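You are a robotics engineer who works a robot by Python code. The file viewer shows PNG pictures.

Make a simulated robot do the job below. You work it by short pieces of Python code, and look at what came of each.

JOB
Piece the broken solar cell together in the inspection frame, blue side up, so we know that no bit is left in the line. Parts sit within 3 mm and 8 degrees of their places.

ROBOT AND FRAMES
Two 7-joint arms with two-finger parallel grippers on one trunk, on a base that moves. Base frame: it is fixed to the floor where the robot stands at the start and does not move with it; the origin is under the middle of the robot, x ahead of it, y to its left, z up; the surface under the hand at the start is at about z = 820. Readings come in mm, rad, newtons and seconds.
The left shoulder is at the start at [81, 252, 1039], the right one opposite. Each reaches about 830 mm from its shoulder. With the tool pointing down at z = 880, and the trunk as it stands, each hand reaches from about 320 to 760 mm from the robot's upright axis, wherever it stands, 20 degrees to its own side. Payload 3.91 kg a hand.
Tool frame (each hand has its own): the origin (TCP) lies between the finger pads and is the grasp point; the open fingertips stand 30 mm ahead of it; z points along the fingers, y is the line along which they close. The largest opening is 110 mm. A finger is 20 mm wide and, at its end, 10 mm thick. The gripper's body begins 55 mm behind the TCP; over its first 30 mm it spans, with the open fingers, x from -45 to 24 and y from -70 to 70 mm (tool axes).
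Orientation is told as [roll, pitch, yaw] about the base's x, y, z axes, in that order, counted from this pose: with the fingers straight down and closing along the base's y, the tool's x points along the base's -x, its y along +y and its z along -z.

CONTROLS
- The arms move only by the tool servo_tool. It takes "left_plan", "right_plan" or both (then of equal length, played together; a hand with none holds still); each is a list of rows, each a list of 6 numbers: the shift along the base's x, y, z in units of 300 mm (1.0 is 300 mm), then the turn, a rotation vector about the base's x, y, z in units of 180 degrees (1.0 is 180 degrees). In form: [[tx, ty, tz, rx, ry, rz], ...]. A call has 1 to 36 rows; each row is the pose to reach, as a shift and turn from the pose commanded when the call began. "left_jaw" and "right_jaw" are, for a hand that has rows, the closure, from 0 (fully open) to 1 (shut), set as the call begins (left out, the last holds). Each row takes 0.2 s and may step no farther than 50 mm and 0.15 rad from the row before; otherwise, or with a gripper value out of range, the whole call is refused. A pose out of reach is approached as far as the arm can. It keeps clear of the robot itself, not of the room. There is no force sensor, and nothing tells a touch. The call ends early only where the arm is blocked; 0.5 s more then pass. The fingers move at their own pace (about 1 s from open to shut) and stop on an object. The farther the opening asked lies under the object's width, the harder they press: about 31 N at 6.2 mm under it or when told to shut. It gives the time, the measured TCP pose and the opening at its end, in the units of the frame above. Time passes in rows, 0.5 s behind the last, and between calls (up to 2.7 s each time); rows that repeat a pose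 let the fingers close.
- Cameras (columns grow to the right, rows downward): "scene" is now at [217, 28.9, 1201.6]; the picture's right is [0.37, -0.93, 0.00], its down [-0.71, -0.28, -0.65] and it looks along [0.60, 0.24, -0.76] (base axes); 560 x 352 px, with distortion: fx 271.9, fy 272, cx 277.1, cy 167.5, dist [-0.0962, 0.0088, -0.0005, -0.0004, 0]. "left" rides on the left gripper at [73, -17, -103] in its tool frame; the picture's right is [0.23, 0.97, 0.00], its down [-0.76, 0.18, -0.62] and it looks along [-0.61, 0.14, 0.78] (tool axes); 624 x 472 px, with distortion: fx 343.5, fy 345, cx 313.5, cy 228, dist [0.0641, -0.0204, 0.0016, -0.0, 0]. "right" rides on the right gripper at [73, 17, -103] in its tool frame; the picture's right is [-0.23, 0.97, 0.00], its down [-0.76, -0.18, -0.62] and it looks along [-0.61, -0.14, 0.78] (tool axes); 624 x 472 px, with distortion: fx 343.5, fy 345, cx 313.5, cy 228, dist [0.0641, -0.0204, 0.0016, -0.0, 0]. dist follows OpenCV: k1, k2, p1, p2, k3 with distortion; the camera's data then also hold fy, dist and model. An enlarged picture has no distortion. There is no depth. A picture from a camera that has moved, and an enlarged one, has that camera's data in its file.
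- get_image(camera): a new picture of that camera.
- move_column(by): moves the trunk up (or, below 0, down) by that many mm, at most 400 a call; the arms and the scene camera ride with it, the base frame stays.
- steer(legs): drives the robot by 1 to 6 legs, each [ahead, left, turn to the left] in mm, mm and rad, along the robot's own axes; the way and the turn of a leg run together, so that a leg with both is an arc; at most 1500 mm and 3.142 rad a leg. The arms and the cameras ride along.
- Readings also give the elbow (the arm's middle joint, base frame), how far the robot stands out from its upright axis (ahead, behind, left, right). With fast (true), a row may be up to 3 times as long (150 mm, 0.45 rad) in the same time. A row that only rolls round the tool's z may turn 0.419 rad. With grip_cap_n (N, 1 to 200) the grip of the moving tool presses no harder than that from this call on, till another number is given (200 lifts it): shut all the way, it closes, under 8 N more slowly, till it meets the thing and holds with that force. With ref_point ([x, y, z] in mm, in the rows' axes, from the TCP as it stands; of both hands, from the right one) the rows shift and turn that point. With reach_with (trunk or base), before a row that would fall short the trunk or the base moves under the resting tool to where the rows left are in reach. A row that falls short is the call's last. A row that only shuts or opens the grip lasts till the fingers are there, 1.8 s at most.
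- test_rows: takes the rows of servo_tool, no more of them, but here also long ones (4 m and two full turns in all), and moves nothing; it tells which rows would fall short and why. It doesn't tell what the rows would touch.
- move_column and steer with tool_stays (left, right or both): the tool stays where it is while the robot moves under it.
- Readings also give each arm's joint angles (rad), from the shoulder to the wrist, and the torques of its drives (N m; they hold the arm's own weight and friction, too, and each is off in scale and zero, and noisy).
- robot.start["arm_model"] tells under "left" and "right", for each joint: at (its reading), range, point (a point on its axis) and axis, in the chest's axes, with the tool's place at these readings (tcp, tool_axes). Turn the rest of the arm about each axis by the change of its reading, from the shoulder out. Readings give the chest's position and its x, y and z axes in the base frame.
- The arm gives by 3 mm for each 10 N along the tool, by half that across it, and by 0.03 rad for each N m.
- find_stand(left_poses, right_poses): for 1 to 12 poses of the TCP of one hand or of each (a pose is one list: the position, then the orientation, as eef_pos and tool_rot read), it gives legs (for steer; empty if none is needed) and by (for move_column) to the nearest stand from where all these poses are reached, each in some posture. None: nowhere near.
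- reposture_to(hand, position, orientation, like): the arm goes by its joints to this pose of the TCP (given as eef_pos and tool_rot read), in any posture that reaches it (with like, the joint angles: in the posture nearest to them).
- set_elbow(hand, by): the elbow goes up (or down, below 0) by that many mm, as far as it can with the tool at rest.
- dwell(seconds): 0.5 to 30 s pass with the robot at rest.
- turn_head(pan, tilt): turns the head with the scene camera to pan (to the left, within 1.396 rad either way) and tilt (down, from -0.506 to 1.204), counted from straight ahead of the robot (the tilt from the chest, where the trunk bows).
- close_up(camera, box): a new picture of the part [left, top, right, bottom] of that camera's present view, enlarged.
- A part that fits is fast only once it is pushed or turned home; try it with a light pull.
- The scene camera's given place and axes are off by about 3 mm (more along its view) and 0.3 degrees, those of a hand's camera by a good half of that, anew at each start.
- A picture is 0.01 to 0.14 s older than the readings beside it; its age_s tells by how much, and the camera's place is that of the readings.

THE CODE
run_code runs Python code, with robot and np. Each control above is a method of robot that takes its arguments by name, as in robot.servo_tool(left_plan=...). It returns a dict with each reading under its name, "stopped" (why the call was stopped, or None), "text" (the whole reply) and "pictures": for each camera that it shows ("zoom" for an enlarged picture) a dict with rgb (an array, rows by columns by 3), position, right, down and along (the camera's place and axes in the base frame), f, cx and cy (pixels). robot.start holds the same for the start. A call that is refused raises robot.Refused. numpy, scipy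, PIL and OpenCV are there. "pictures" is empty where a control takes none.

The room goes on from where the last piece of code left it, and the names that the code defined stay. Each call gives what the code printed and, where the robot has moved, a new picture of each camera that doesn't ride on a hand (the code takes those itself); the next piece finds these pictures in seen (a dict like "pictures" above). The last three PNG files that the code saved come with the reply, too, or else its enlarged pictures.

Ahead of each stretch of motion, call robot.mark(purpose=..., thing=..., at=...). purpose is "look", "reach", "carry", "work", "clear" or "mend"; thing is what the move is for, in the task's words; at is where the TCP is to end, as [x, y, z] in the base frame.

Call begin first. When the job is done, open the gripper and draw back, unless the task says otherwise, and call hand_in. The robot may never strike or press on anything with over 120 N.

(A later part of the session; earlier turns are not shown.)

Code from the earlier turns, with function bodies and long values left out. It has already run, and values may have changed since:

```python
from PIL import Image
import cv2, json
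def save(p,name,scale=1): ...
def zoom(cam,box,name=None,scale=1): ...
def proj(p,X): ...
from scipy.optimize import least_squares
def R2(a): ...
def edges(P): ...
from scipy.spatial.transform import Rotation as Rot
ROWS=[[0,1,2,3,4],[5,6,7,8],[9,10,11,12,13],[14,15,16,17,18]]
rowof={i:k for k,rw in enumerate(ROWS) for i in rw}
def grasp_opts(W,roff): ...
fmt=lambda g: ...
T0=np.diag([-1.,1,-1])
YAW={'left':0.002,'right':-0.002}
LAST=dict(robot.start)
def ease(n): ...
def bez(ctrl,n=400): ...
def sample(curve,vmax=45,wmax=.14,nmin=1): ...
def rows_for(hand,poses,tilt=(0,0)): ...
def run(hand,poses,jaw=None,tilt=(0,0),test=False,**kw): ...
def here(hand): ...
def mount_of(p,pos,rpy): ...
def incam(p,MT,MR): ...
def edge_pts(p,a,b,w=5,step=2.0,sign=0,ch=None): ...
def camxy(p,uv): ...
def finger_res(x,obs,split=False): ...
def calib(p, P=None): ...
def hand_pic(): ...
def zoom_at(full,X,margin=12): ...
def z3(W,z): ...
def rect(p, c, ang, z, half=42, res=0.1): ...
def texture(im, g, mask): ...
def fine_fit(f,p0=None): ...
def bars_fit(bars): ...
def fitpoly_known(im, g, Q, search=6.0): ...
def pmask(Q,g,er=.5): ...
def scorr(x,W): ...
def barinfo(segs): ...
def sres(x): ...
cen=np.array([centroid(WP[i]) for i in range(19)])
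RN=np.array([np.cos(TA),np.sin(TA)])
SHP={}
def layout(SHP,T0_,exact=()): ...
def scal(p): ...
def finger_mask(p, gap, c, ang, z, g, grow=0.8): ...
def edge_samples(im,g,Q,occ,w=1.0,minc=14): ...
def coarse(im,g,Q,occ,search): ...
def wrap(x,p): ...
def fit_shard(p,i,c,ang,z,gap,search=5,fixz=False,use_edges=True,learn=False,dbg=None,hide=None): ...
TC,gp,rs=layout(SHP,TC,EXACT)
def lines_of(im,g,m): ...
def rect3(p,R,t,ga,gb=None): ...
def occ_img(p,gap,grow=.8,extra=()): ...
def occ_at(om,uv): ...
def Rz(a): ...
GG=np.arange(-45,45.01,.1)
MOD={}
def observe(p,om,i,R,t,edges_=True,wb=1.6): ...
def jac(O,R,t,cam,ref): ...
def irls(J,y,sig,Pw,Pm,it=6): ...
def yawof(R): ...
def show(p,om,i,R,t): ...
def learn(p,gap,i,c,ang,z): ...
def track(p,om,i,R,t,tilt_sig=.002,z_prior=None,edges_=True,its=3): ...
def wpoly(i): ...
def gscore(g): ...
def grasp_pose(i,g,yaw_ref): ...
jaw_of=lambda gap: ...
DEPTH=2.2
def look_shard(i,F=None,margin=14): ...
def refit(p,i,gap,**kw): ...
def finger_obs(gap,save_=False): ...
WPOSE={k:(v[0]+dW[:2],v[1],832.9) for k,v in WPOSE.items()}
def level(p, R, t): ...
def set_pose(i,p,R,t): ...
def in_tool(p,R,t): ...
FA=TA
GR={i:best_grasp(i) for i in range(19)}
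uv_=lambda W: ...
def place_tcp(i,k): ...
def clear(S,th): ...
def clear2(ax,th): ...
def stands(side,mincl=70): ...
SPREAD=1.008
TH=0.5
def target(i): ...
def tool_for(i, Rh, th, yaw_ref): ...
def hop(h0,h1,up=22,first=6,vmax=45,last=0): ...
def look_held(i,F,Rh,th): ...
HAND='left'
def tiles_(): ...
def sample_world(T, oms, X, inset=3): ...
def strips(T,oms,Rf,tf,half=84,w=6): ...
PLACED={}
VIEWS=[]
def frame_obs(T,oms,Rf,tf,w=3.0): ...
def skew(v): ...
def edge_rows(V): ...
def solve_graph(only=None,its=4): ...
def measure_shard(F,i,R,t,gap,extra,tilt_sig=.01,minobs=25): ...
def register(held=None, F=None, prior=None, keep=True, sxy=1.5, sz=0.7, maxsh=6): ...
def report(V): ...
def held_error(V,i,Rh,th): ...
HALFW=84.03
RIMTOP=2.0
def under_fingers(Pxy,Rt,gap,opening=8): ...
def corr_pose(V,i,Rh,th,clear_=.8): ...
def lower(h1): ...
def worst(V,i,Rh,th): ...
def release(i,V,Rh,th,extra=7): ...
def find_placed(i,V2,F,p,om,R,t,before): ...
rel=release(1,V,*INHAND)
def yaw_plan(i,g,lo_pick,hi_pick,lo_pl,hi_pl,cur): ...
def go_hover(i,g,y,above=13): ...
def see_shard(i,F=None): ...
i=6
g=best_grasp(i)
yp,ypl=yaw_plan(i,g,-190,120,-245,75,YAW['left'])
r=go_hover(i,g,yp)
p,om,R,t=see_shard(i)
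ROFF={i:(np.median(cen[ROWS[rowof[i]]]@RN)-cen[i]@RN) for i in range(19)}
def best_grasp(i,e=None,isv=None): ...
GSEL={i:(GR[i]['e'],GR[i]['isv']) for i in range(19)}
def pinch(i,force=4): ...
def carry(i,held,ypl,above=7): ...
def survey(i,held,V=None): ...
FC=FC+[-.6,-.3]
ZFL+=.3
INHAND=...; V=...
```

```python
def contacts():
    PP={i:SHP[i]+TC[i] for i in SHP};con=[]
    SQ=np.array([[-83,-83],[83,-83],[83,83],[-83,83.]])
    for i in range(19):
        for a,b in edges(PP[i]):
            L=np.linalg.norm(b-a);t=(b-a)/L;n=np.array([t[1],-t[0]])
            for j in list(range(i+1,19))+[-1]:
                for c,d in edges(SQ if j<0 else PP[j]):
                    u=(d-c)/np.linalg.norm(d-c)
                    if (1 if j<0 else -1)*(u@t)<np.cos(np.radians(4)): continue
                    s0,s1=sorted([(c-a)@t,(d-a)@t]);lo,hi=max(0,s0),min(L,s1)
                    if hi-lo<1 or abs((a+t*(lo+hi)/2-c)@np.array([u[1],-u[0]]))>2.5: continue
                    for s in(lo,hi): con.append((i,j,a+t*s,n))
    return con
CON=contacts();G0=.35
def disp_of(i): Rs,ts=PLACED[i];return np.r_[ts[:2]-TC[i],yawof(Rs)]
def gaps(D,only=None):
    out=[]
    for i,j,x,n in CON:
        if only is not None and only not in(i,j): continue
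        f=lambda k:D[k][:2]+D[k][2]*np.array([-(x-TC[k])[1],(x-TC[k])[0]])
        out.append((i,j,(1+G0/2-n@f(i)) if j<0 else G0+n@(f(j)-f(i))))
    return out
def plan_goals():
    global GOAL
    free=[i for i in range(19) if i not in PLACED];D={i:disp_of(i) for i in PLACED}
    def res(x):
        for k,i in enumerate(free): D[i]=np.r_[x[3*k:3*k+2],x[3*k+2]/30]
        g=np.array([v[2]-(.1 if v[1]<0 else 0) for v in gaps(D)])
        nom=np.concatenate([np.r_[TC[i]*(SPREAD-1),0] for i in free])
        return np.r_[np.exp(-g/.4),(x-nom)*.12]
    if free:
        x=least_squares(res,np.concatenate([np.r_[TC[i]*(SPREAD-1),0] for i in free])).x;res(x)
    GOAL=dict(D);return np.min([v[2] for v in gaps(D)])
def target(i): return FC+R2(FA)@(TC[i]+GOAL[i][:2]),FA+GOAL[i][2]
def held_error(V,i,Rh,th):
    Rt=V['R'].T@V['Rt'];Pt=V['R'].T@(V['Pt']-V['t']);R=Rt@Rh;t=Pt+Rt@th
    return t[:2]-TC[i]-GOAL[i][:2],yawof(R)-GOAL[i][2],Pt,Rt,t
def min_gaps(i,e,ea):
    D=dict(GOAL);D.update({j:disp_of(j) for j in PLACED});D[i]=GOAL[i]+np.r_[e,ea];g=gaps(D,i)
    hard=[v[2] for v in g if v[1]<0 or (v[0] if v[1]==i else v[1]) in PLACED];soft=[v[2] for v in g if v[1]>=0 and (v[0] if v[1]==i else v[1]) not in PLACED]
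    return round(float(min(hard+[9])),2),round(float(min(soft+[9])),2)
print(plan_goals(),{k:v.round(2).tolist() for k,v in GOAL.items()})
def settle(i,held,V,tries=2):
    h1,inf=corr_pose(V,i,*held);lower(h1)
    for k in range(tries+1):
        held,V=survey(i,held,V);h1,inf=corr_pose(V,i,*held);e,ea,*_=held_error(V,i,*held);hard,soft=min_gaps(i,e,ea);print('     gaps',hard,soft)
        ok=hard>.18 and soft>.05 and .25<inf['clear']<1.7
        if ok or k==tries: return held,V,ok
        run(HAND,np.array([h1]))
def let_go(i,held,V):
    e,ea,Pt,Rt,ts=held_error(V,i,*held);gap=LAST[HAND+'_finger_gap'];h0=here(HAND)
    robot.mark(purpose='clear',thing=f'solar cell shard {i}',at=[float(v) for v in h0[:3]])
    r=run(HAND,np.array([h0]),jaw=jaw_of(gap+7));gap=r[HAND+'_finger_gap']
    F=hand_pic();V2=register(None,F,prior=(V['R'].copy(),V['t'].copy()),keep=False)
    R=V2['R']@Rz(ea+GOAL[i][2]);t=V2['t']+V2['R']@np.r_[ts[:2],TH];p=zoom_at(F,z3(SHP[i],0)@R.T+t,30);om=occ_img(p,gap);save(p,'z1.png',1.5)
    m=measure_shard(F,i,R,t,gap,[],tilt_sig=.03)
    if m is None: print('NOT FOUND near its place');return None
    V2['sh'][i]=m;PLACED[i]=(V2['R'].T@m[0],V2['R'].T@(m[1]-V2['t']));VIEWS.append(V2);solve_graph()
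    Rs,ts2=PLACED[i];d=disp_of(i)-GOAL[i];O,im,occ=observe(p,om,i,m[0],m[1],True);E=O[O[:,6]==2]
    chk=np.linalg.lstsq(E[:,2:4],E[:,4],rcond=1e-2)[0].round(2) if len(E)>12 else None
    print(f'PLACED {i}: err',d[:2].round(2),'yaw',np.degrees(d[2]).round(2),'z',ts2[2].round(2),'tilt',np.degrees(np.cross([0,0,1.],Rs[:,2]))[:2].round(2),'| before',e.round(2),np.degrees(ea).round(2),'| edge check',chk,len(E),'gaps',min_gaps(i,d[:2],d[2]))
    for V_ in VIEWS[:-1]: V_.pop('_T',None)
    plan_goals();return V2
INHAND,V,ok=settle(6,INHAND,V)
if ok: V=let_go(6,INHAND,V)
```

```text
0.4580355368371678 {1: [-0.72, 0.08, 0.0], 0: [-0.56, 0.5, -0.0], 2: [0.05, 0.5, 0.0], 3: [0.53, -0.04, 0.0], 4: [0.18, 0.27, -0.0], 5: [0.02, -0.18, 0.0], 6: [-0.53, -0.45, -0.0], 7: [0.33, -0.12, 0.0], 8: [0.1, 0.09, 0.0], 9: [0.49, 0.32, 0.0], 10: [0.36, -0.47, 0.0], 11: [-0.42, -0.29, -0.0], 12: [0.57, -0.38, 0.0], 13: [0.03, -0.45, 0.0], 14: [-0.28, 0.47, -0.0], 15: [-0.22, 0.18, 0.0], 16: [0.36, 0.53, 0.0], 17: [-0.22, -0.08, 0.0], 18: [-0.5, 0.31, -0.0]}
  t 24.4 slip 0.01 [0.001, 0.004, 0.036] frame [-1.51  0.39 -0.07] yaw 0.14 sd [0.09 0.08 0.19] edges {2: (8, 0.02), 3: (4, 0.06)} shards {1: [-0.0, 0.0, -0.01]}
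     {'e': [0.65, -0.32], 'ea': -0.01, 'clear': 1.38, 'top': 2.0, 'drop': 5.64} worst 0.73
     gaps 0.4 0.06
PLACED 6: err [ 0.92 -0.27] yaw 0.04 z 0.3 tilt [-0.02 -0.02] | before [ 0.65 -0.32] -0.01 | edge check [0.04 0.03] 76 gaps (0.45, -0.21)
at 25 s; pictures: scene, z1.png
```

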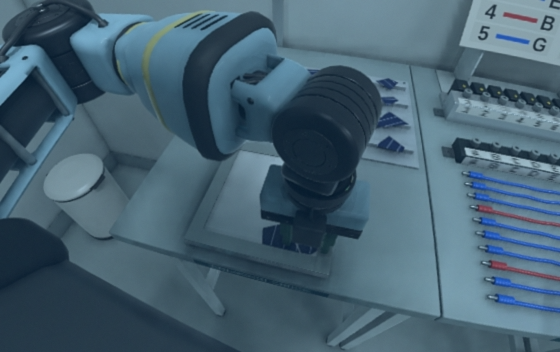

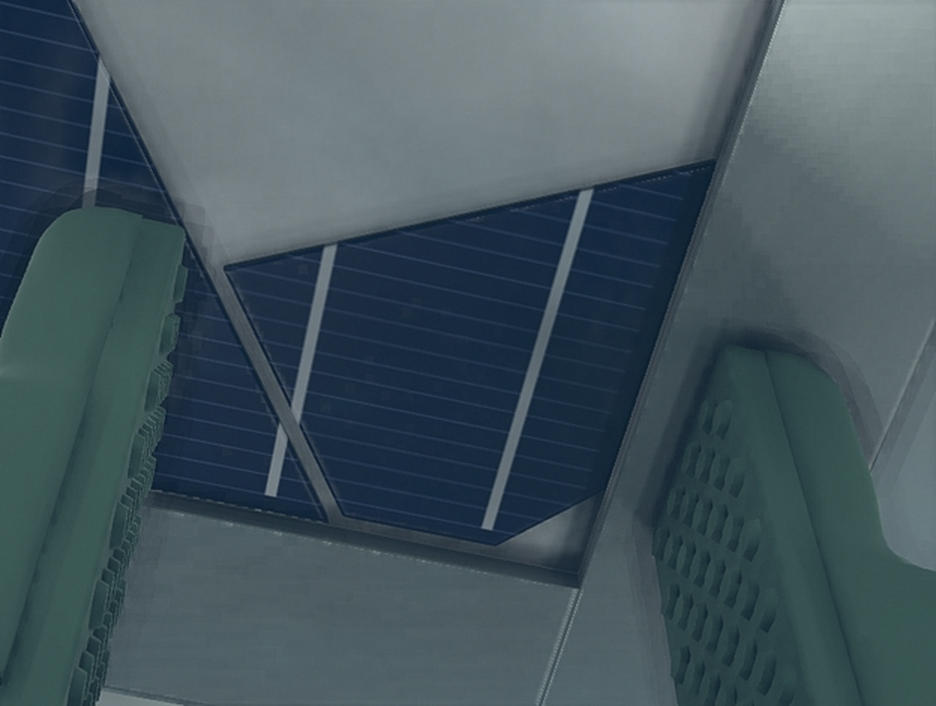

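```python
def hist(n=10):
    for V_ in VIEWS[-n:]:
        Rt=V_['R'].T@V_['Rt'];Pt=V_['R'].T@(V_['Pt']-V_['t']);tip=Pt+Rt@[0,0,30];cm=Rz(-FA)@(V_['Pt']-np.r_[FC,ZFL+30])
        print('cmd',cm.round(2),'tip-cmd',(tip-cm).round(2),'rpy',Rot.from_matrix(Rt@T0).as_euler('xyz',degrees=True).round(2))
hist();print({k:(v[1]-np.r_[TC[k],0]).round(2) for k,v in PLACED.items()})
print(LAST['text'])
```

```text
cmd [-61.77 -32.54   9.7 ] tip-cmd [ 0.58  0.09 -0.31] rpy [ -0.11  -0.1  -89.84]
cmd [-62.99 -32.83   3.17] tip-cmd [ 0.31 -0.05 -0.1 ] rpy [ -0.25  -0.2  -90.43]
cmd [-62.72 -32.7    2.85] tip-cmd [ 0.03 -0.2   0.08] rpy [ -0.22  -0.21 -89.98]
cmd [-62.72 -32.7    2.85] tip-cmd [-0.49  0.12  0.28] rpy [ -0.48  -0.3  -89.93]
cmd [-67.69 -65.51   9.  ] tip-cmd [ 0.93 -0.25 -0.08] rpy [ 1.7000e-01 -5.6000e-01 -1.7991e+02]
cmd [-68.52 -65.3    2.97] tip-cmd [ 1.58 -0.59  0.4 ] rpy [ 9.0000e-02 -1.1000e-01 -1.7987e+02]
cmd [-68.52 -65.3    2.97] tip-cmd [ 1.49 -1.12  0.43] rpy [ 2.0000e-01  4.0000e-02 -1.7989e+02]
{1: array([-0.63,  0.  ,  0.13]), 6: array([ 0.39, -0.72,  0.3 ])}
time: 24.9
left_eef_pos: [385.2, 51.6, 867.3]
left_tool_rot: [0.003, 0.002, -3.004]
left_finger_gap: 42.3
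left_joint angles: [2.244, 0.421, -1.592, 2.122, 1.641, -1.541, -1.304]
left_joint torques: [16.6, 0.63, 5.55, -0.44, 0.0, -0.02, -0.07]
left_elbow: [393.9, 361.0, 1063.5]
right_eef_pos: [329.8, -340.7, 1008.5]
right_tool_rot: [0.001, 0.0, -0.002]
right_finger_gap: 109.9
right_joint angles: [2.454, 1.372, -1.267, 2.328, -1.094, 1.944, -2.082]
right_joint torques: [8.25, -2.2, 8.25, -2.68, -0.34, -0.15, 0.1]
right_elbow: [168.0, -572.9, 1073.8]
left joints allow a turn about the tool's z of: [1.571, -4.363]
trunk travel left (down, up): [-300.0, 214.0]
robot x, y, heading: [2.5, -3.0, 0.002]
stands out: [483.0, 316.0, 417.0, 642.0]
chest position: [64.5, -0.2, 1049.9]
chest axes: [[0.8326, 0.0001, -0.5539], [0.0, 1.0, 0.0002], [0.5539, -0.0002, 0.8326]]
head pan, tilt: [0.382, 0.866]
at 25 s; pictures: none, as the robot has not moved
```

```python
TH=.25
def settle(i,held,V,tries=3):
    h1,inf=corr_pose(V,i,*held);lower(h1)
    for k in range(tries+1):
        held,V=survey(i,held,V);h1,inf=corr_pose(V,i,*held);e,ea,*_=held_error(V,i,*held);hard,soft=min_gaps(i,e,ea);h0_,s0_=min_gaps(i,np.zeros(2),0);print('     gaps',hard,soft,'of',h0_,s0_)
        ok=hard>min(.25,h0_*.45) and soft>min(.2,s0_*.35) and .25<inf['clear']<1.7
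        if ok or k==tries: return held,V,ok
        h0=here(HAND);run(HAND,np.array([h0+(h1-h0)*.85]))
RANGES={'A':(-190,120,-240,75)};STAND='A'
def fetch(i):
    global INHAND,V,ypl
    g=best_grasp(i);yp,ypl=yaw_plan(i,g,*RANGES[STAND],YAW[HAND]);print('==',i,np.degrees([yp,ypl]).round())
    r=go_hover(i,g,yp)
    if r is None or r['stopped']: return False
    p,om,R,t=see_shard(i);Image.fromarray(show(p,om,i,R,t)[100:-100,100:-100]).save('m.png');plan_goals()
    INHAND=pinch(i)
    if INHAND is None: return False
    if abs(LAST[HAND+'_finger_gap']-best_grasp(i)['w'])>1.5 or not 1.2<30-INHAND[1][2]<3.5: print('CHECK GRIP');return False
    o=carry(i,INHAND,ypl)
    if o is None: return False
    INHAND,V=o;return True
def lay(i):
    global INHAND,V
    INHAND,V,ok=settle(i,INHAND,V)
    if not ok: print('NOT RELEASED');save(V['_T'][2],'l.png',2);return False
    V=let_go(i,INHAND,V);return V is not None
fetch(3) and lay(3)
```

```text
== 3 [-62. -82.]
3 {'d': [1.0, 0.56, 1.18], 'da': -0.14, 'tooltilt': [-0.14, 0.16], 'z': 834.08} {'n': [45, 178, 0], 'rms': [0.002, 0.003, None], 'sz': 0.04, 'tilt': [0.07, 0.14], 'snap': 0.005, 'nf': 24, 'dTC': (0.02, 0.0), 'dshape': 0.5, 'bars': [18.46, 18.33], 'alledges': True}
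pinch e=1.0 s=27.0 w=50.2 m=9.7 ang=0.0 cl=6.0 com=-9.4 xv=0.3 beta=20.1 | down [0.18, 0.15, -1.06] | gap 49.7 [0.002, 0.003, 0.028] [0.02, -0.02] depth 2.74
    [[-39.6, -0.4, 27.3], [-27.1, 25.1, 27.3], [20.8, 25.2, 27.2], [0.2, -25.1, 27.3]]
  t 32.4 slip 0.01 [0.002, 0.003, 0.03] frame [-0.86 -0.89  0.37] yaw -0.23 sd [0.06 0.1  0.11] edges {0: (7, 0.21)} shards {1: [-0.1, -0.12, -0.15]}
     {'e': [0.8, 0.9], 'ea': -0.02, 'clear': 6.24, 'top': 2.0, 'drop': 11.04} worst 1.21
  t 33.3 slip 0.0 [0.002, 0.003, 0.029] frame [-0.02 -0.   -0.  ] yaw -0.06 sd [0.32 1.49 0.69] edges {0: (7, 0.0)} shards {}
     {'e': [-0.96, -0.97], 'ea': 0.02, 'clear': 1.34, 'top': 2.0, 'drop': 6.07} worst 1.38
     gaps 1.47 -0.89 of 0.51 0.43
  t 33.7 slip 0.0 [0.002, 0.003, 0.028] frame [ 0.14 -0.24  0.28] yaw -0.14 sd [0.06 0.1  0.11] edges {0: (7, 0.12)} shards {1: [-0.08, -0.11, -0.12]}
     {'e': [-0.21, 0.17], 'ea': -0.0, 'clear': 0.45, 'top': 2.0, 'drop': 5.25} worst 0.27
     gaps 0.72 0.34 of 0.51 0.43
PLACED 3: err [-0.51  0.35] yaw -0.03 z -0.14 tilt [-0.06  0.03] | before [-0.21  0.17] -0.0 | edge check [-0.03  0.05] 130 gaps (1.03, 0.08)
at 34 s; pictures: scene, m.png, z1.png
```

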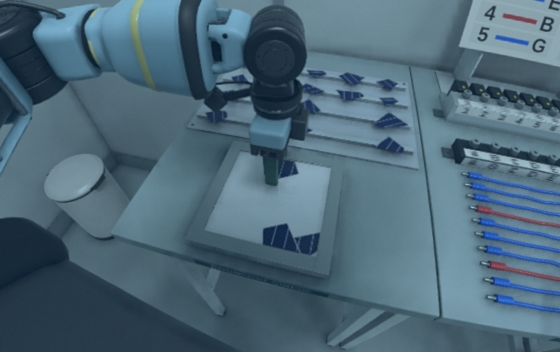

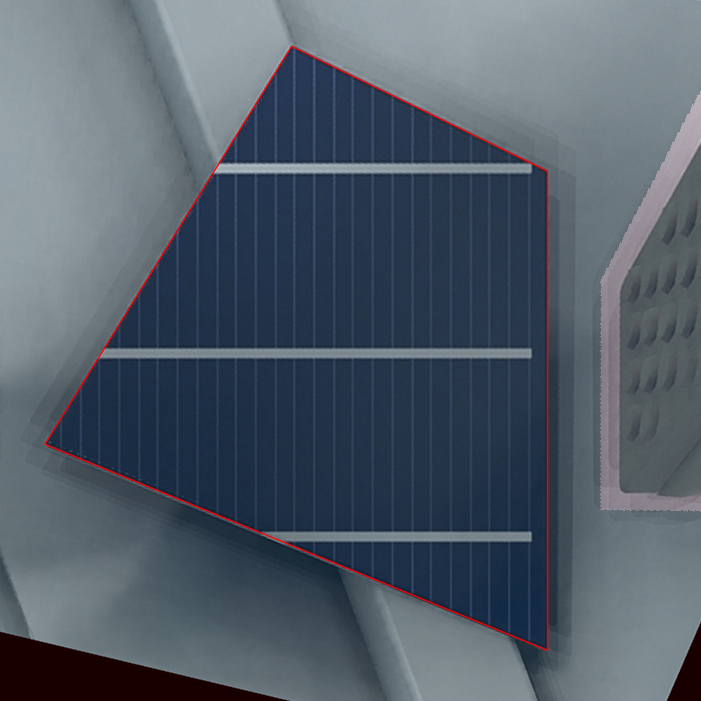

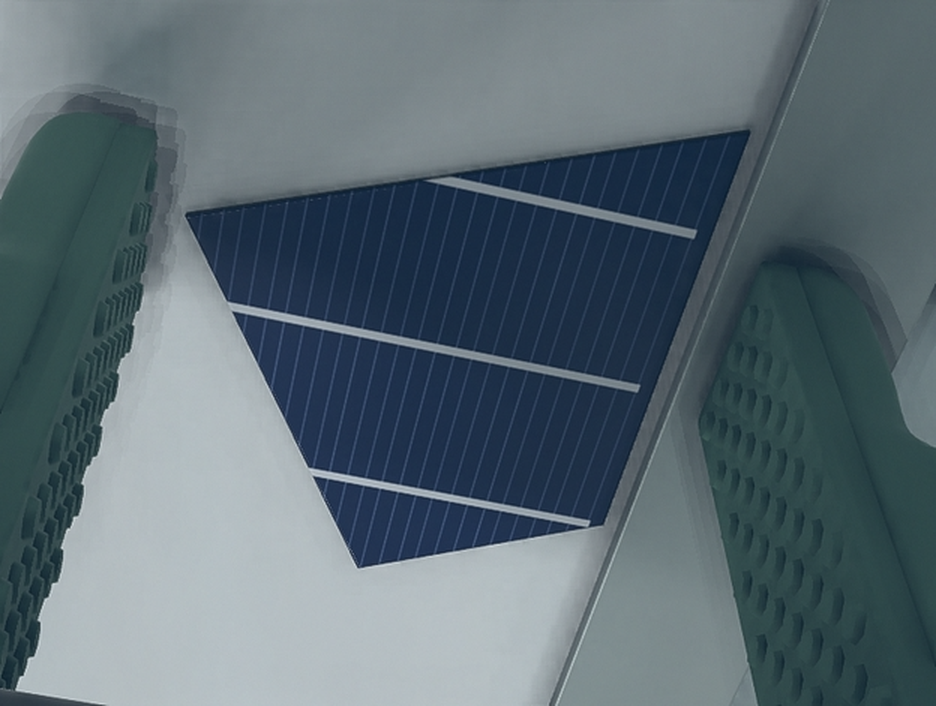

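```python
def solve_graph(only=None,its=4):
    global HALFW,TH
    vs=VIEWS if only is None else [only];ids=list(PLACED) if only is None else []
    n=6*(len(vs)+len(ids))+2;col={i:6*(len(vs)+k) for k,i in enumerate(ids)}
    for it in range(its):
        A=np.zeros((n,n));b=np.zeros(n)
        def add(cols,J,y): A[np.ix_(cols,cols)]+=J.T@J;b[cols]+=J.T@y
        w=np.array([1/.4,1/.5]) if only is None else np.array([1e4,1e4])
        add(np.array([n-2,n-1]),np.diag(w),w*([84.03-HALFW,.2-TH] if only is None else np.zeros(2)))
        for vi,V in enumerate(vs):
            c0=np.arange(6*vi,6*vi+6);Rf,tf=V['R'],V['t'];tl=np.cross(Rf[:,2],[0,0,1.])
            w=np.array([1/V['sxy'],1/V['sxy'],1/V['sz'],1/.004,1/.004,1/.02]);add(c0,np.diag(w),w*np.r_[V['t0']-tf,tl[:2],wrap(V['a0']-yawof(Rf),2*np.pi)])
            J,y,ks=edge_rows(V)
            for k in set(ks):
                m=ks==k;sg=.12*np.sqrt(max(m.sum(),3)/2)
                e=y[m]-(np.median(y[m]) if it==0 else 0);w=1/sg/np.sqrt(1+(e/.3)**2)
                add(np.r_[c0,n-2],np.c_[J[m],np.ones(m.sum())]*w[:,None],y[m]*w)
            for i,(Rm,tm,Lw) in V['sh'].items():
                if i not in PLACED: continue
                Rs,ts=PLACED[i];res=np.r_[tm-(tf+Rf@ts),Rot.from_matrix(Rm@(Rf@Rs).T).as_rotvec()]
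                J=np.eye(6);J[:3,3:]=-skew(Rf@ts);cols=c0
                if i in col: J=np.c_[J,np.kron(np.eye(2),Rf)];cols=np.r_[c0,col[i]+np.arange(6)]
                rr=Lw@res;w=1 if it==0 else 1/np.sqrt(1+(rr@rr)/25)
                add(cols,w*Lw@J,w*rr)
        for i in ids:
            Rs,ts=PLACED[i];tl=np.cross(Rs[:,2],[0,0,1.]);flat=np.linalg.norm(tl)<.005
            w=np.array([1e-3,1e-3,1/(.05 if flat else 1),1/(.001 if flat else .03),1/(.001 if flat else .03),1e-3]);J=np.c_[np.diag(w),[0,0,-w[2],0,0,0]]
            add(np.r_[col[i]+np.arange(6),n-1],J,w*np.r_[0,0,TH-ts[2],tl[:2],0])
        C=np.linalg.inv(A);x=C@b
        for vi,V in enumerate(vs):
            d=x[6*vi:6*vi+6];V['t']=V['t']+d[:3];V['R']=Rot.from_rotvec(d[3:]).as_matrix()@V['R'];V['C']=C[6*vi:6*vi+6,6*vi:6*vi+6]
        for i in ids:
            d=x[col[i]:col[i]+6];Rs,ts=PLACED[i];PLACED[i]=(Rot.from_rotvec(d[3:]).as_matrix()@Rs,ts+d[:3])
        if only is None: HALFW+=x[-2];TH+=x[-1]
    return np.sqrt(np.diag(C)[-2:])
def bar_shift(p,om,i,R,t):
    im,uv=rect3(p,R,t,GG[::2]);g=GG[::2];m=pmask(SHP[i],g,1.0)&~occ_at(om,uv)
    if m.sum()<1500: return None
    G=im[...,1].astype(np.float32);n=m.sum(1);pr=((G-np.median(G[m]))*m).sum(1)
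    ds=np.arange(-4,4.01,.1);sc=[sum(np.interp(b+d+np.array([-.3,0,.3]),g,pr).sum() for b in MOD[i]['bars']) for d in ds]
    return ds[int(np.argmax(sc))]
def measure_shard(F,i,R,t,gap,extra,tilt_sig=.01,minobs=25,wide=True):
    X=z3(SHP[i],0)@R.T+t;uv=proj(F,X)
    if uv[:,0].max()<25 or uv[:,0].min()>599 or uv[:,1].max()<25 or uv[:,1].min()>300 or ((X-F['position'])@F['along']).min()<20: return None
    uvc=np.clip(uv,[0,0],[623,320])
    if np.ptp(uvc[:,0])<25 or np.ptp(uvc[:,1])<20: return None
    p=calib(zoom(HAND,[int(max(0,uvc[:,0].min()-8)),int(max(0,uvc[:,1].min()-8)),int(min(623,uvc[:,0].max()+8)),int(uvc[:,1].max()+8)]));om=occ_img(p,gap,extra=extra)
    db=bar_shift(p,om,i,R,t)
    if db is None: return None
    R0_,t0_=R,t+R[:,1]*db;best=None
    for da in((0,-.9,.9,-1.8,1.8) if wide else (0,)):
        R,t=R0_,t0_+R0_[:,0]*da;good=True
        for it in range(4):
            O,im,occ=observe(p,om,i,R,t,False)
            if (O[:,6]==1).sum()<minobs or (O[:,6]==0).sum()<4: good=False;break
            J=jac(O,R,t,p['position'],t);tl=np.cross(R[:,2],[0,0,1.])
            x,r_,C=irls(J,O[:,4],O[:,5]*(3 if it==0 else .8),np.array([.2,.2,.5,1/tilt_sig,1/tilt_sig,10]),np.array([0,0,0,tl[0],tl[1],0]));t=t+x[:3];R=Rot.from_rotvec(x[3:]).as_matrix()@R
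        if not good: continue
        e=np.abs(O[:,4]-J@x);q=np.percentile(e[O[:,6]==1],70)
        if np.median(e[O[:,6]==0])<.03 and (best is None or q<best[0]): best=(q,R,t,C)
        if best and best[0]<.018: break
    if best is None or best[0]>.035: return None
    q,R,t,C=best;C=C+np.diag([.02,.02,.04,.0005,.0005,.0003])**2
    return R,t,np.linalg.cholesky(np.linalg.inv(C)).T
def register(held=None,F=None,prior=None,keep=True,sxy=1.5,sz=.7,maxsh=6):
    F=hand_pic() if F is None else F;gap=LAST[HAND+'_finger_gap'];extra=[]
    if held: i,Rh,th=held;Q=SHP[i];extra=[(z3(Q*(1+1.2/np.linalg.norm(Q,axis=1))[:,None],0)@Rh.T+th)@F['Rt'].T+F['Pt']]
    T=tiles_();oms=[occ_img(p_,gap,extra=extra) for p_ in T]
    t0=np.r_[FC,ZFL];V=dict(R=Rz(FA),t=t0.copy(),t0=t0,a0=FA,sxy=sxy,sz=sz,cam=F['position'],sh={},Rt=F['Rt'],Pt=F['Pt'],hand=HAND)
    if prior is not None: V['R'],V['t']=prior;V['t0']=prior[1].copy();V['sxy']=.8;V['sz']=.6
    for w in((3.0,1.6) if prior is None else (2.0,)):
        V['edges']=frame_obs(T,oms,V['R'],V['t'],w);solve_graph(V)
    tip=V['R'].T@(F['Pt']-V['t']);n=0
    for j in sorted(PLACED,key=lambda j:np.linalg.norm(PLACED[j][1][:2]-tip[:2])):
        m=measure_shard(F,j,V['R']@PLACED[j][0],V['t']+V['R']@PLACED[j][1],gap,extra,wide=n==0)
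        if m: V['sh'][j]=m;n+=1;solve_graph(V)
        if n>=maxsh: break
    if n: V['edges']=frame_obs(T,oms,V['R'],V['t'],1.5);solve_graph(V)
    if keep: VIEWS.append(V);solve_graph()
    V['_T']=(T,oms,F);return V
print(solve_graph(its=6),HALFW,TH)
for V_ in VIEWS: print(report(V_))
print({k:(v[1]-np.r_[TC[k],0]).round(2) for k,v in PLACED.items()});print((SHP[3]+TC[3]).round(2))
Image.fromarray(strips(*V['_T'][:2],V['R'],V['t']+[0,0,1.75])).save('m.png')
```

```text
[0.06270135 0.12002331] 84.43018348071512 0.10295301560224349
frame [-0.82 -0.48  0.18] yaw -0.07 sd [0.12 0.37 0.34] edges {0: (8, 0.0), 2: (4, 0.01), 3: (9, 0.0)} shards {}
frame [-0.77 -0.24 -0.02] yaw 0.05 sd [0.12 0.39 0.35] edges {0: (7, -0.0), 2: (3, 0.0), 3: (9, 0.0)} shards {}
frame [-0.5  -0.04 -0.22] yaw 0.08 sd [0.12 0.39 0.35] edges {0: (7, -0.0), 2: (3, -0.0), 3: (7, 0.0)} shards {}
frame [ 0.06 -0.08  0.03] yaw -0.14 sd [0.05 0.07 0.12] edges {0: (7, 0.01), 2: (13, -0.1), 3: (9, -0.06)} shards {1: [-0.0, -0.0, 0.01]}
frame [-0.88  0.47  0.2 ] yaw -0.04 sd [0.07 0.08 0.21] edges {2: (8, 0.02), 3: (4, 0.03)} shards {1: [-0.01, 0.0, -0.01]}
frame [-1.21  0.75 -0.07] yaw -0.08 sd [0.06 0.08 0.19] edges {2: (8, 0.01), 3: (4, 0.05)} shards {1: [-0.01, 0.0, -0.01]}
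frame [-1.17  1.24 -0.18] yaw -0.07 sd [0.06 0.08 0.18] edges {2: (12, 0.03), 3: (9, 0.01)} shards {1: [-0.0, 0.0, -0.01], 6: [0.02, 0.01, 0.03]}
frame [-0.8  -0.59 -0.17] yaw -0.16 sd [0.05 0.09 0.14] edges {0: (7, 0.01)} shards {1: [-0.01, -0.01, -0.02]}
frame [-0.41 -0.06 -0.03] yaw -0.06 sd [0.33 1.49 0.69] edges {0: (7, 0.0)} shards {}
frame [ 0.14  0.09 -0.29] yaw -0.03 sd [0.05 0.09 0.14] edges {0: (7, 0.02)} shards {1: [-0.01, -0.02, -0.02]}
frame [-0.17 -0.05 -0.21] yaw -0.10 sd [0.05 0.09 0.13] edges {0: (10, -0.03)} shards {1: [-0.03, -0.04, -0.06], 3: [-0.0, 0.01, 0.03]}
{1: array([-0.96, -0.46,  0.08]), 6: array([ 0.08, -1.19,  0.11]), 3: array([ 0.08, -0.06,  0.13])}
[[ 56.97 -30.63]
 [ 82.55 -18.15]
 [ 82.56  29.77]
 [ 32.31   9.17]]
at 34 s; pictures: m.png
```

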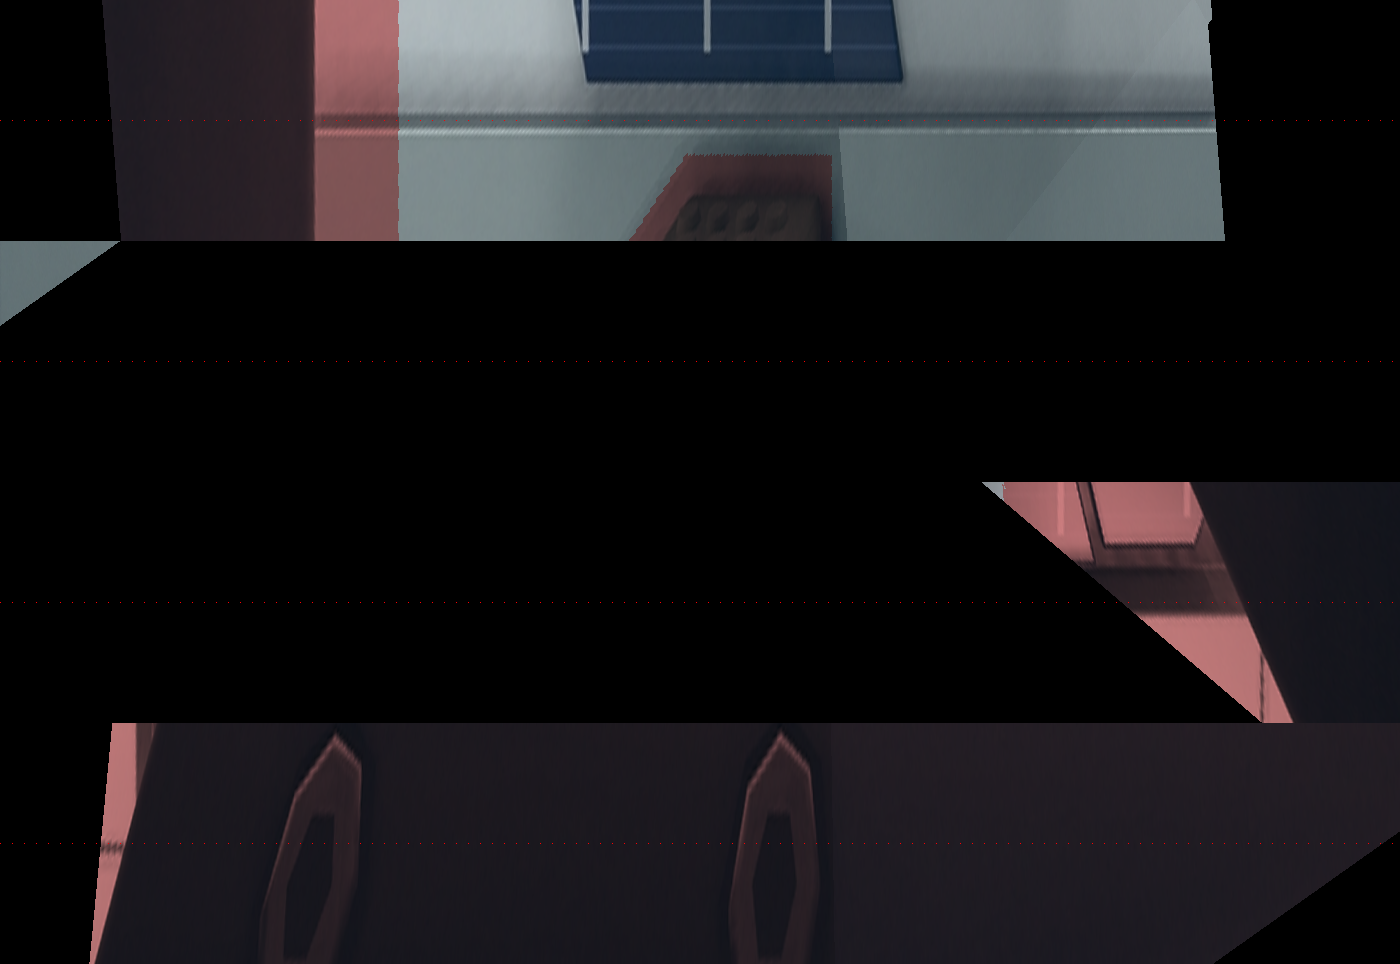

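```python
A0=-81.02
for k in TC: TC[k]=TC[k]+[.15,0]
G0=.5;SPREAD=1.012
def gaps(D,only=None):
    out=[]
    for i,j,x,n in CON:
        if only is not None and only not in(i,j): continue
        f=lambda k:D[k][:2]+D[k][2]*np.array([-(x-TC[k])[1],(x-TC[k])[0]])
        out.append((i,j,(HALFW-83+G0/2-n@f(i)) if j<0 else G0+n@(f(j)-f(i))))
    return out
def under_fingers(Pxy,Rt,gap,opening=4):
    top=TH-.3;yw=Rt[:2,:2]
    for s in(-1,1):
        q=np.array([(-10.7,s*(gap/2-.3)),(10.7,s*(gap/2-.3)),(10.7,s*(gap/2+opening+11)),(-10.7,s*(gap/2+opening+11))])@yw.T+Pxy
        if np.abs(q).max()>HALFW-.3: top=max(top,RIMTOP)
        for j,(Rs,ts) in PLACED.items():
            X=z3(SHP[j],0)@Rs.T+ts;a,I=cv2.intersectConvexConvex(q.astype(np.float32),X[:,:2].astype(np.float32))
            if a>0.01:
                I=I.reshape(-1,2);N=Rs[:,2];top=max(top,(ts[2]-((I-ts[:2])@N[:2])/N[2]).max())
    return top
CON=contacts();print(plan_goals(),{k:v[:2].round(1).tolist() for k,v in GOAL.items()})
FC=FC+[-.5,0];DEPTH=2.0
fetch(5) and lay(5)
```

```text
0.47390676018877476 {1: [-1.1, -0.5], 6: [-0.1, -1.2], 3: [-0.1, -0.1], 0: [-0.8, 0.6], 2: [-0.1, 0.7], 4: [0.2, 0.5], 5: [-0.1, -0.3], 7: [0.1, -0.5], 8: [0.0, 0.2], 9: [0.7, 0.6], 10: [0.5, -0.7], 11: [-0.3, -0.6], 12: [0.8, -0.5], 13: [0.0, -0.6], 14: [-0.5, 0.7], 15: [-0.4, 0.3], 16: [0.5, 0.8], 17: [-0.5, -0.1], 18: [-0.7, 0.2]}
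== 5 [-54. -67.]
5 {'d': [2.06, -0.59, 0.56], 'da': 0.07, 'tooltilt': [-0.15, 0.08], 'z': 833.46} {'n': [25, 110, 0], 'rms': [0.001, 0.003, None], 'sz': 0.05, 'tilt': [-0.16, 0.11], 'snap': 0.013, 'nf': 22, 'dTC': (0.15, -0.0), 'dshape': 0.52, 'bars': [18.38], 'alledges': True}
pinch e=1.0 s=15.5 w=43.1 m=9.9 ang=0.0 cl=7.7 com=-4.0 xv=-0.1 beta=28.3 | down [-0.1, 0.51, 0.31] | gap 42.5 [0.001, 0.003, 0.024] [-0.03, 0.05] depth 2.07
    [[-23.2, -16.3, 27.9], [-15.0, 21.7, 28.0], [20.4, 21.6, 27.9], [0.3, -21.5, 27.9]]
  t 41.7 slip 0.03 [0.001, 0.003, 0.021] frame [0.81 0.66 0.22] yaw -0.06 sd [0.04 0.07 0.1 ] edges {0: (10, 0.0), 2: (8, 0.13), 3: (7, -0.1)} shards {1: [0.01, -0.0, -0.02], 6: [0.0, -0.03, -0.06], 3: [-0.03, -0.01, 0.05]}
     {'e': [-0.99, -0.59], 'ea': 0.24, 'clear': 8.75, 'top': -0.08, 'drop': 10.64} worst 1.23
  t 42.5 slip 0.01 [0.001, 0.003, 0.018] frame [-0.37  0.04 -0.4 ] yaw -0.05 sd [0.04 0.06 0.09] edges {0: (10, 0.01), 2: (8, 0.08), 3: (5, -0.05)} shards {1: [0.0, -0.01, -0.03], 6: [-0.0, -0.04, -0.06], 3: [-0.02, -0.0, 0.03]}
     {'e': [0.37, -0.06], 'ea': -0.27, 'clear': 1.26, 'top': -0.06, 'drop': 3.13} worst 0.51
     gaps 9.0 0.35 of 9.0 0.69
PLACED 5: err [0.49 0.4 ] yaw -0.32 z 0.19 tilt [-0.03  0.05] | before [ 0.37 -0.06] -0.27 | edge check [-0.03  0.03] 106 gaps (9.0, 0.08)
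at 43 s; pictures: scene, m.png, z1.png
```

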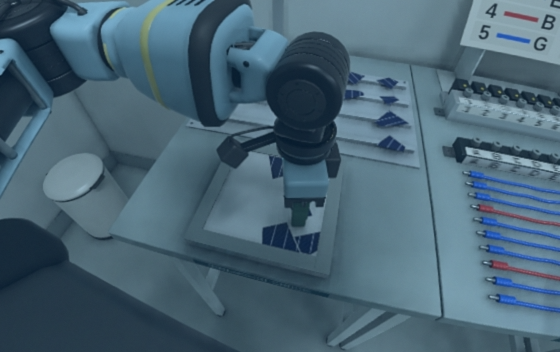

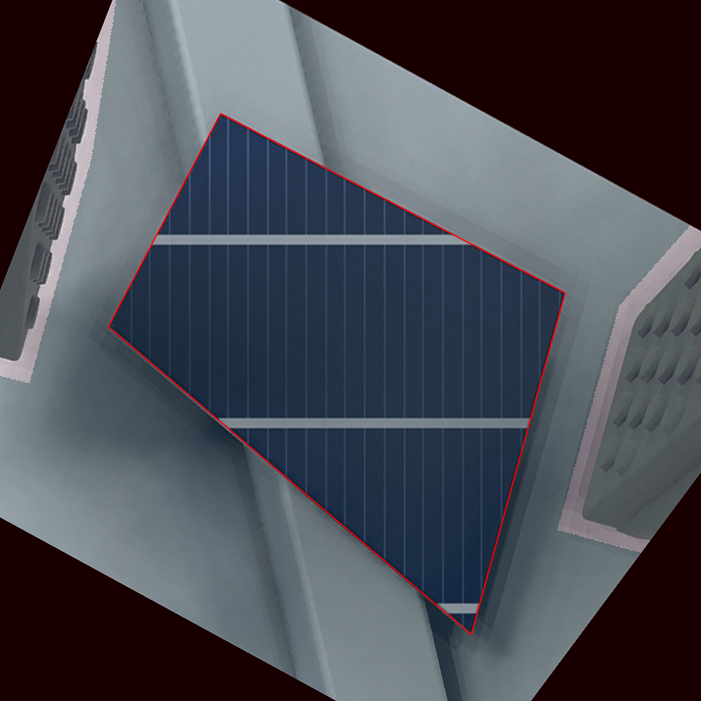

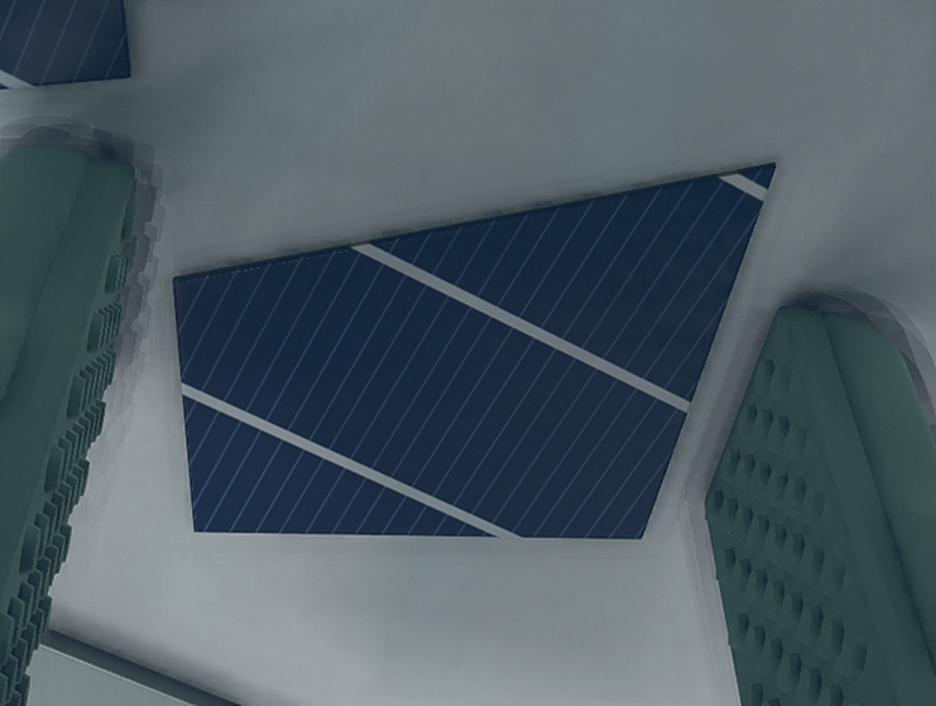

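```python
BIAS=np.array([.28,0.,0.]);LOG=[]
def held_error(V,i,Rh,th):
    Rt=V['R'].T@V['Rt'];Pt=V['R'].T@(V['Pt']-V['t']);R=Rt@Rh;t=Pt+Rt@(th+BIAS)
    return t[:2]-TC[i]-GOAL[i][:2],yawof(R)-GOAL[i][2],Pt,Rt,t
GSEL[7]=(0,False);GSEL[0]=(3,True)
fetch(7) and lay(7)
```

```text
== 7 [-130. -146.]
7 {'d': [0.26, 1.19, -0.18], 'da': 0.07, 'tooltilt': [-0.15, 0.36], 'z': 832.72} {'n': [44, 199, 0], 'rms': [0.002, 0.002, None], 'sz': 0.04, 'tilt': [0.2, -0.01], 'snap': 0.055, 'nf': 27, 'dTC': (0.03, 0.09), 'dshape': 0.25, 'bars': [18.47, 19.13], 'alledges': True}
pinch e=0.0 s=26.0 w=48.4 m=0.0 ang=3.8 cl=2.9 com=8.7 xv=-10.0 beta=-47.5 | down [-0.16, -0.64, 0.54] | gap 47.7 [0.002, 0.002, 0.035] [0.17, 0.05] depth 2.18
    [[-26.2, 24.4, 27.9], [21.3, 24.1, 27.7], [16.5, -22.5, 27.8], [-17.4, -24.6, 27.9]]
  t 50.5 slip 0.02 [0.002, 0.003, 0.048] frame [-0.77  0.92  0.14] yaw -0.16 sd [0.04 0.05 0.09] edges {0: (10, -0.0), 1: (9, 0.21), 3: (4, -0.04)} shards {3: [0.01, -0.01, -0.05], 5: [-0.08, -0.06, -0.08]}
     {'e': [0.86, -0.82], 'ea': 0.13, 'clear': 8.79, 'top': -0.02, 'drop': 10.76} worst 1.26
  t 51.5 slip 0.0 [0.002, 0.003, 0.073] frame [ 0.72 -0.34 -0.12] yaw -0.05 sd [0.04 0.04 0.08] edges {0: (10, -0.02), 1: (6, 0.15), 3: (4, 0.0)} shards {3: [0.01, -0.01, -0.04], 5: [-0.06, -0.06, -0.07]}
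     {'e': [-0.7, 0.34], 'ea': 0.16, 'clear': 0.91, 'top': -0.04, 'drop': 2.89} worst 0.86
     gaps -0.17 0.32 of 0.25 0.73
  t 51.8 slip 0.0 [0.002, 0.004, 0.069] frame [ 0.22 -0.26 -0.04] yaw -0.05 sd [0.04 0.04 0.08] edges {0: (10, -0.02), 1: (6, 0.11), 3: (4, 0.0)} shards {3: [0.01, -0.0, -0.03], 5: [-0.05, -0.06, -0.07]}
     {'e': [-0.3, 0.33], 'ea': 0.17, 'clear': 0.86, 'top': -0.05, 'drop': 2.84} worst 0.52
     gaps 0.22 0.7 of 0.25 0.73
PLACED 7: err [-0.53  0.15] yaw 0.02 z 0.59 tilt [-0.61  1.11] | before [-0.3   0.33] 0.17 | edge check [ 0.   -0.01] 71 gaps (-0.01, 0.38)
at 52 s; pictures: scene, m.png, z1.png
```

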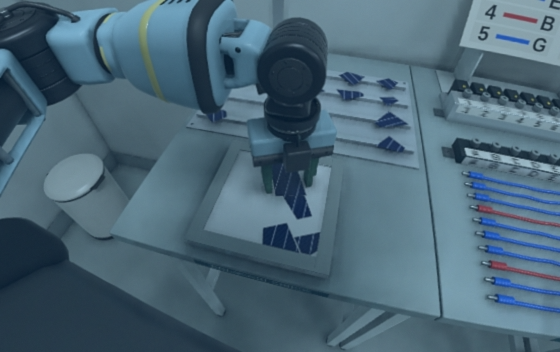

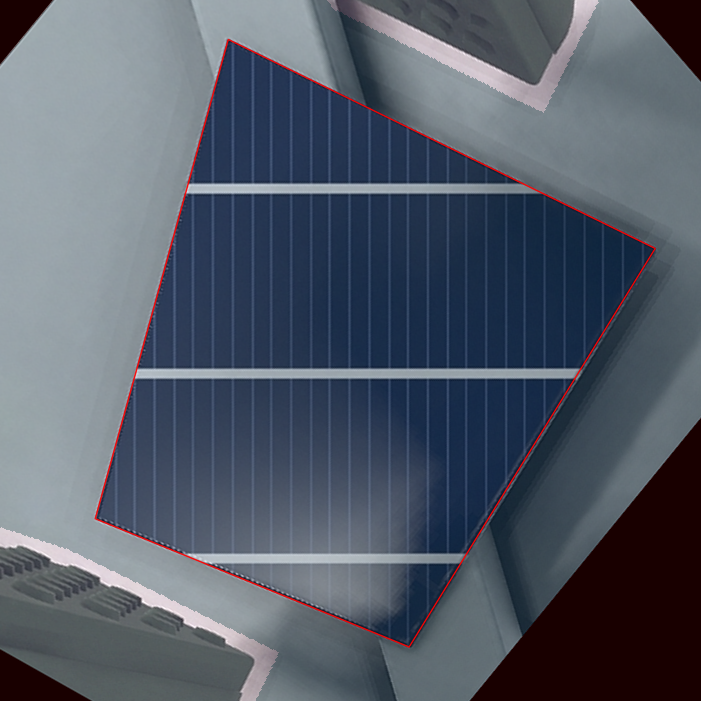

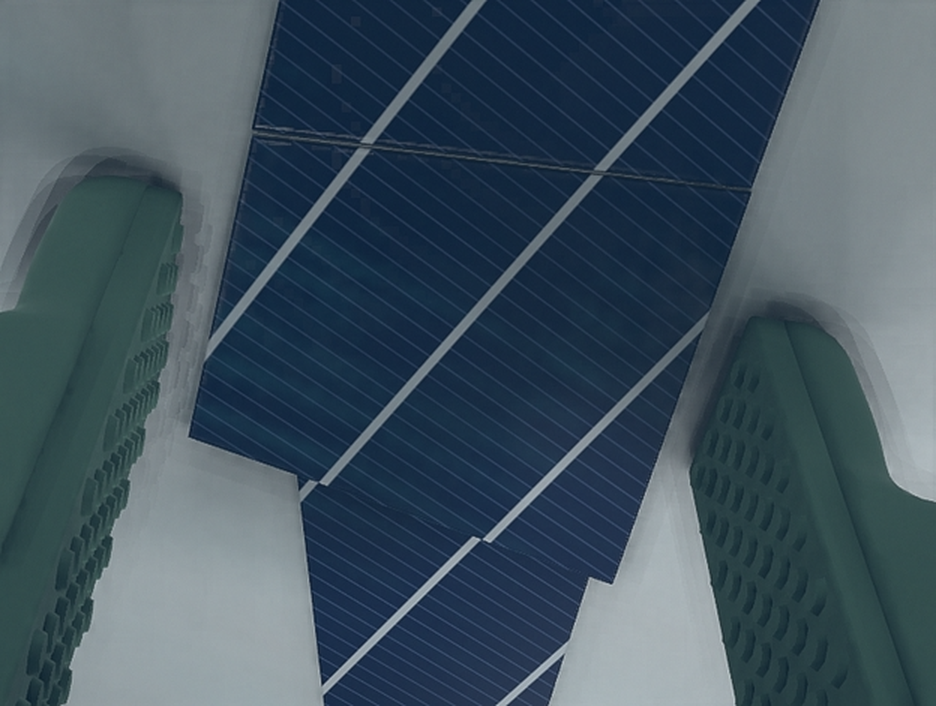

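```python
def corners(i): Rs,ts=PLACED[i];return z3(SHP[i],0)@Rs.T+ts
print(TH,HALFW);print(corners(7).round(2));print(corners(5).round(2));print({k:np.r_[disp_of(k)[:2],np.degrees(disp_of(k)[2])].round(2).tolist() for k in PLACED})
def sep(A,B):
    return max(max(min((B[:,:2]-a)@np.array([(b-a)[1],-(b-a)[0]])/np.linalg.norm(b-a)) for a,b in edges(A[:,:2])),max(min((A[:,:2]-a)@np.array([(b-a)[1],-(b-a)[0]])/np.linalg.norm(b-a)) for a,b in edges(B[:,:2])))
print(sep(corners(7),corners(5)),sep(corners(7),corners(3)),sep(corners(1),corners(6)))
Rt=V['R'].T@V['Rt'];Pt=V['R'].T@(V['Pt']-V['t']);print([(Pt+Rt@[x,y,30]).round(2).tolist() for y in(-24,24) for x in(-10,10)]);hist(5)
F=hand_pic();Xw=corners(7)@V['R'].T+V['t']
pz=zoom_at(F,Xw[[2]]+np.array([[8,8,0],[-8,-8,0],[8,-8,0],[-8,8,0]]),4);save(pz,'z1.png',1.5)
```

```text
0.24096557765703988 84.59198795164738
[[ 14.09 -52.55   1.15]
 [ 56.72 -31.54   0.1 ]
 [ 32.02   8.25   0.16]
 [  0.67  -4.66   0.9 ]]
[[-21.04 -67.93   0.24]
 [ 13.4  -49.96   0.26]
 [  3.97 -15.81   0.23]
 [-32.28 -46.62   0.21]]
{1: [-1.07, -0.66, 0.2], 6: [-0.03, -1.38, 0.1], 3: [-0.04, -0.42, -0.01], 5: [0.28, -0.05, 0.06], 7: [-0.08, -0.68, 0.14]}
-0.16697220101802127 0.5687680000954838 1.47783847864082
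[[7.61, -1.89, 0.98], [25.65, 6.75, 0.83], [28.34, -45.18, 0.95], [46.38, -36.54, 0.81]]
cmd [-10.91 -40.92   1.05] tip-cmd [-0.49 -0.37  0.04] rpy [-2.300e-01 -4.000e-02 -7.459e+01]
cmd [ 27.57 -19.32   9.  ] tip-cmd [ 0.6  -1.04 -0.18] rpy [-4.0000e-02 -3.8000e-01 -1.5395e+02]
cmd [ 26.72 -18.5    1.01] tip-cmd [-0.12 -0.65 -0.07] rpy [ 1.0000e-02 -4.1000e-01 -1.5393e+02]
cmd [ 27.32 -18.79   0.91] tip-cmd [-0.32 -0.34 -0.03] rpy [-2.0000e-02 -4.3000e-01 -1.5392e+02]
cmd [ 27.32 -18.79   0.91] tip-cmd [-0.32 -0.42 -0.02] rpy [-3.0000e-02 -4.2000e-01 -1.5441e+02]
at 52 s; pictures: z1.png
```

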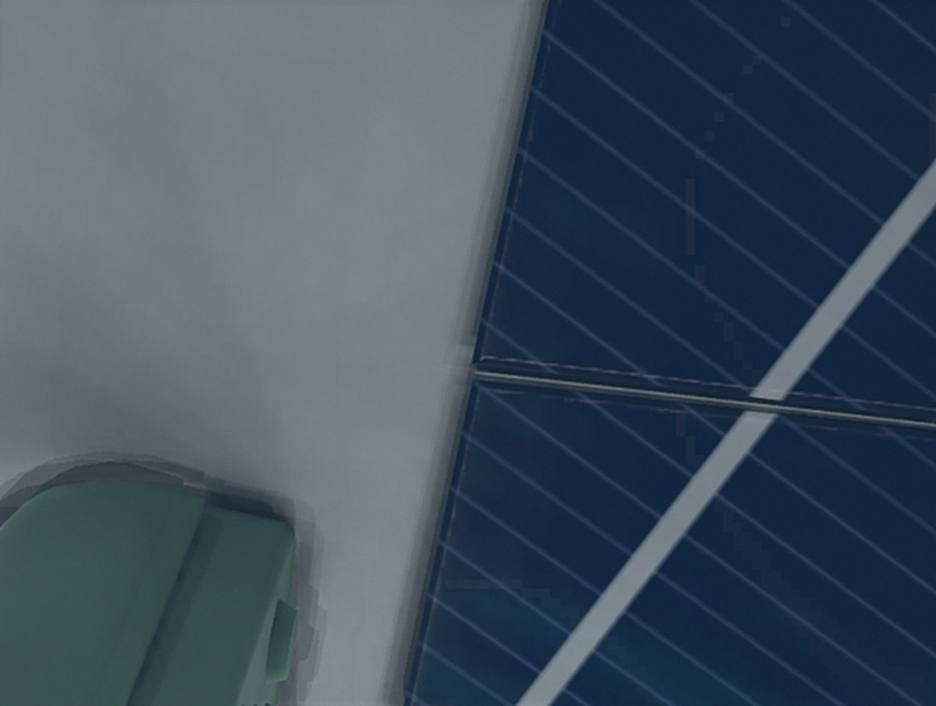

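```python
THK=.85
def tip_in_frame(V):
    Rt=V['R'].T@V['Rt'];Pt=V['R'].T@(V['Pt']-V['t']);return Pt+Rt@[0,0,30],Rt
def forget(i):
    old=PLACED.pop(i)
    for V_ in VIEWS: V_['sh'].pop(i,None)
    return old
def relook(V,ids):
    # new view; the shards in ids may have moved and are measured anew
    old={i:forget(i) for i in ids};F=hand_pic();V2=register(None,F,prior=(V['R'].copy(),V['t'].copy()),keep=False);gap=LAST[HAND+'_finger_gap']
    for i in ids:
        m=measure_shard(F,i,V2['R']@old[i][0],V2['t']+V2['R']@old[i][1],gap,[],tilt_sig=.03)
        if m is None: print('not seen',i);PLACED[i]=old[i];continue
        V2['sh'][i]=m;PLACED[i]=(V2['R'].T@m[0],V2['R'].T@(m[1]-V2['t']))
    VIEWS.append(V2);solve_graph()
    for i in ids: print('  ',i,'disp',disp_of(i)[:2].round(2),np.degrees(disp_of(i)[2]).round(2),'corner z',(corners(i)[:,2]-TH).round(2))
    print('   tip',tip_in_frame(V2)[0].round(2),'gap',gap);return V2
def shift(d,dyaw=0,jaw=None,n=1,**kw):
    return run(HAND,np.array([here(HAND)+np.r_[Rz(FA)@np.array(d,float),dyaw]]*n),jaw=jaw,**kw)
robot.mark(purpose='mend',thing='solar cell shard 7',at=[float(v) for v in here('left')[:3]+[1,0,-1.3]])
tip,Rt=tip_in_frame(V);shift([0,0,TH-THK+.15-tip[2]],dyaw=np.radians(.3))
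V=relook(V,[7])
```

```text
7 disp [-0.09 -0.69] 0.13 corner z [ 0.92 -0.14 -0.09  0.66]
   tip [ 27.21 -19.23   0.85] gap 54.8
at 53 s; pictures: scene, 385_zoom.png, 386_zoom.png, 387_zoom.png
```

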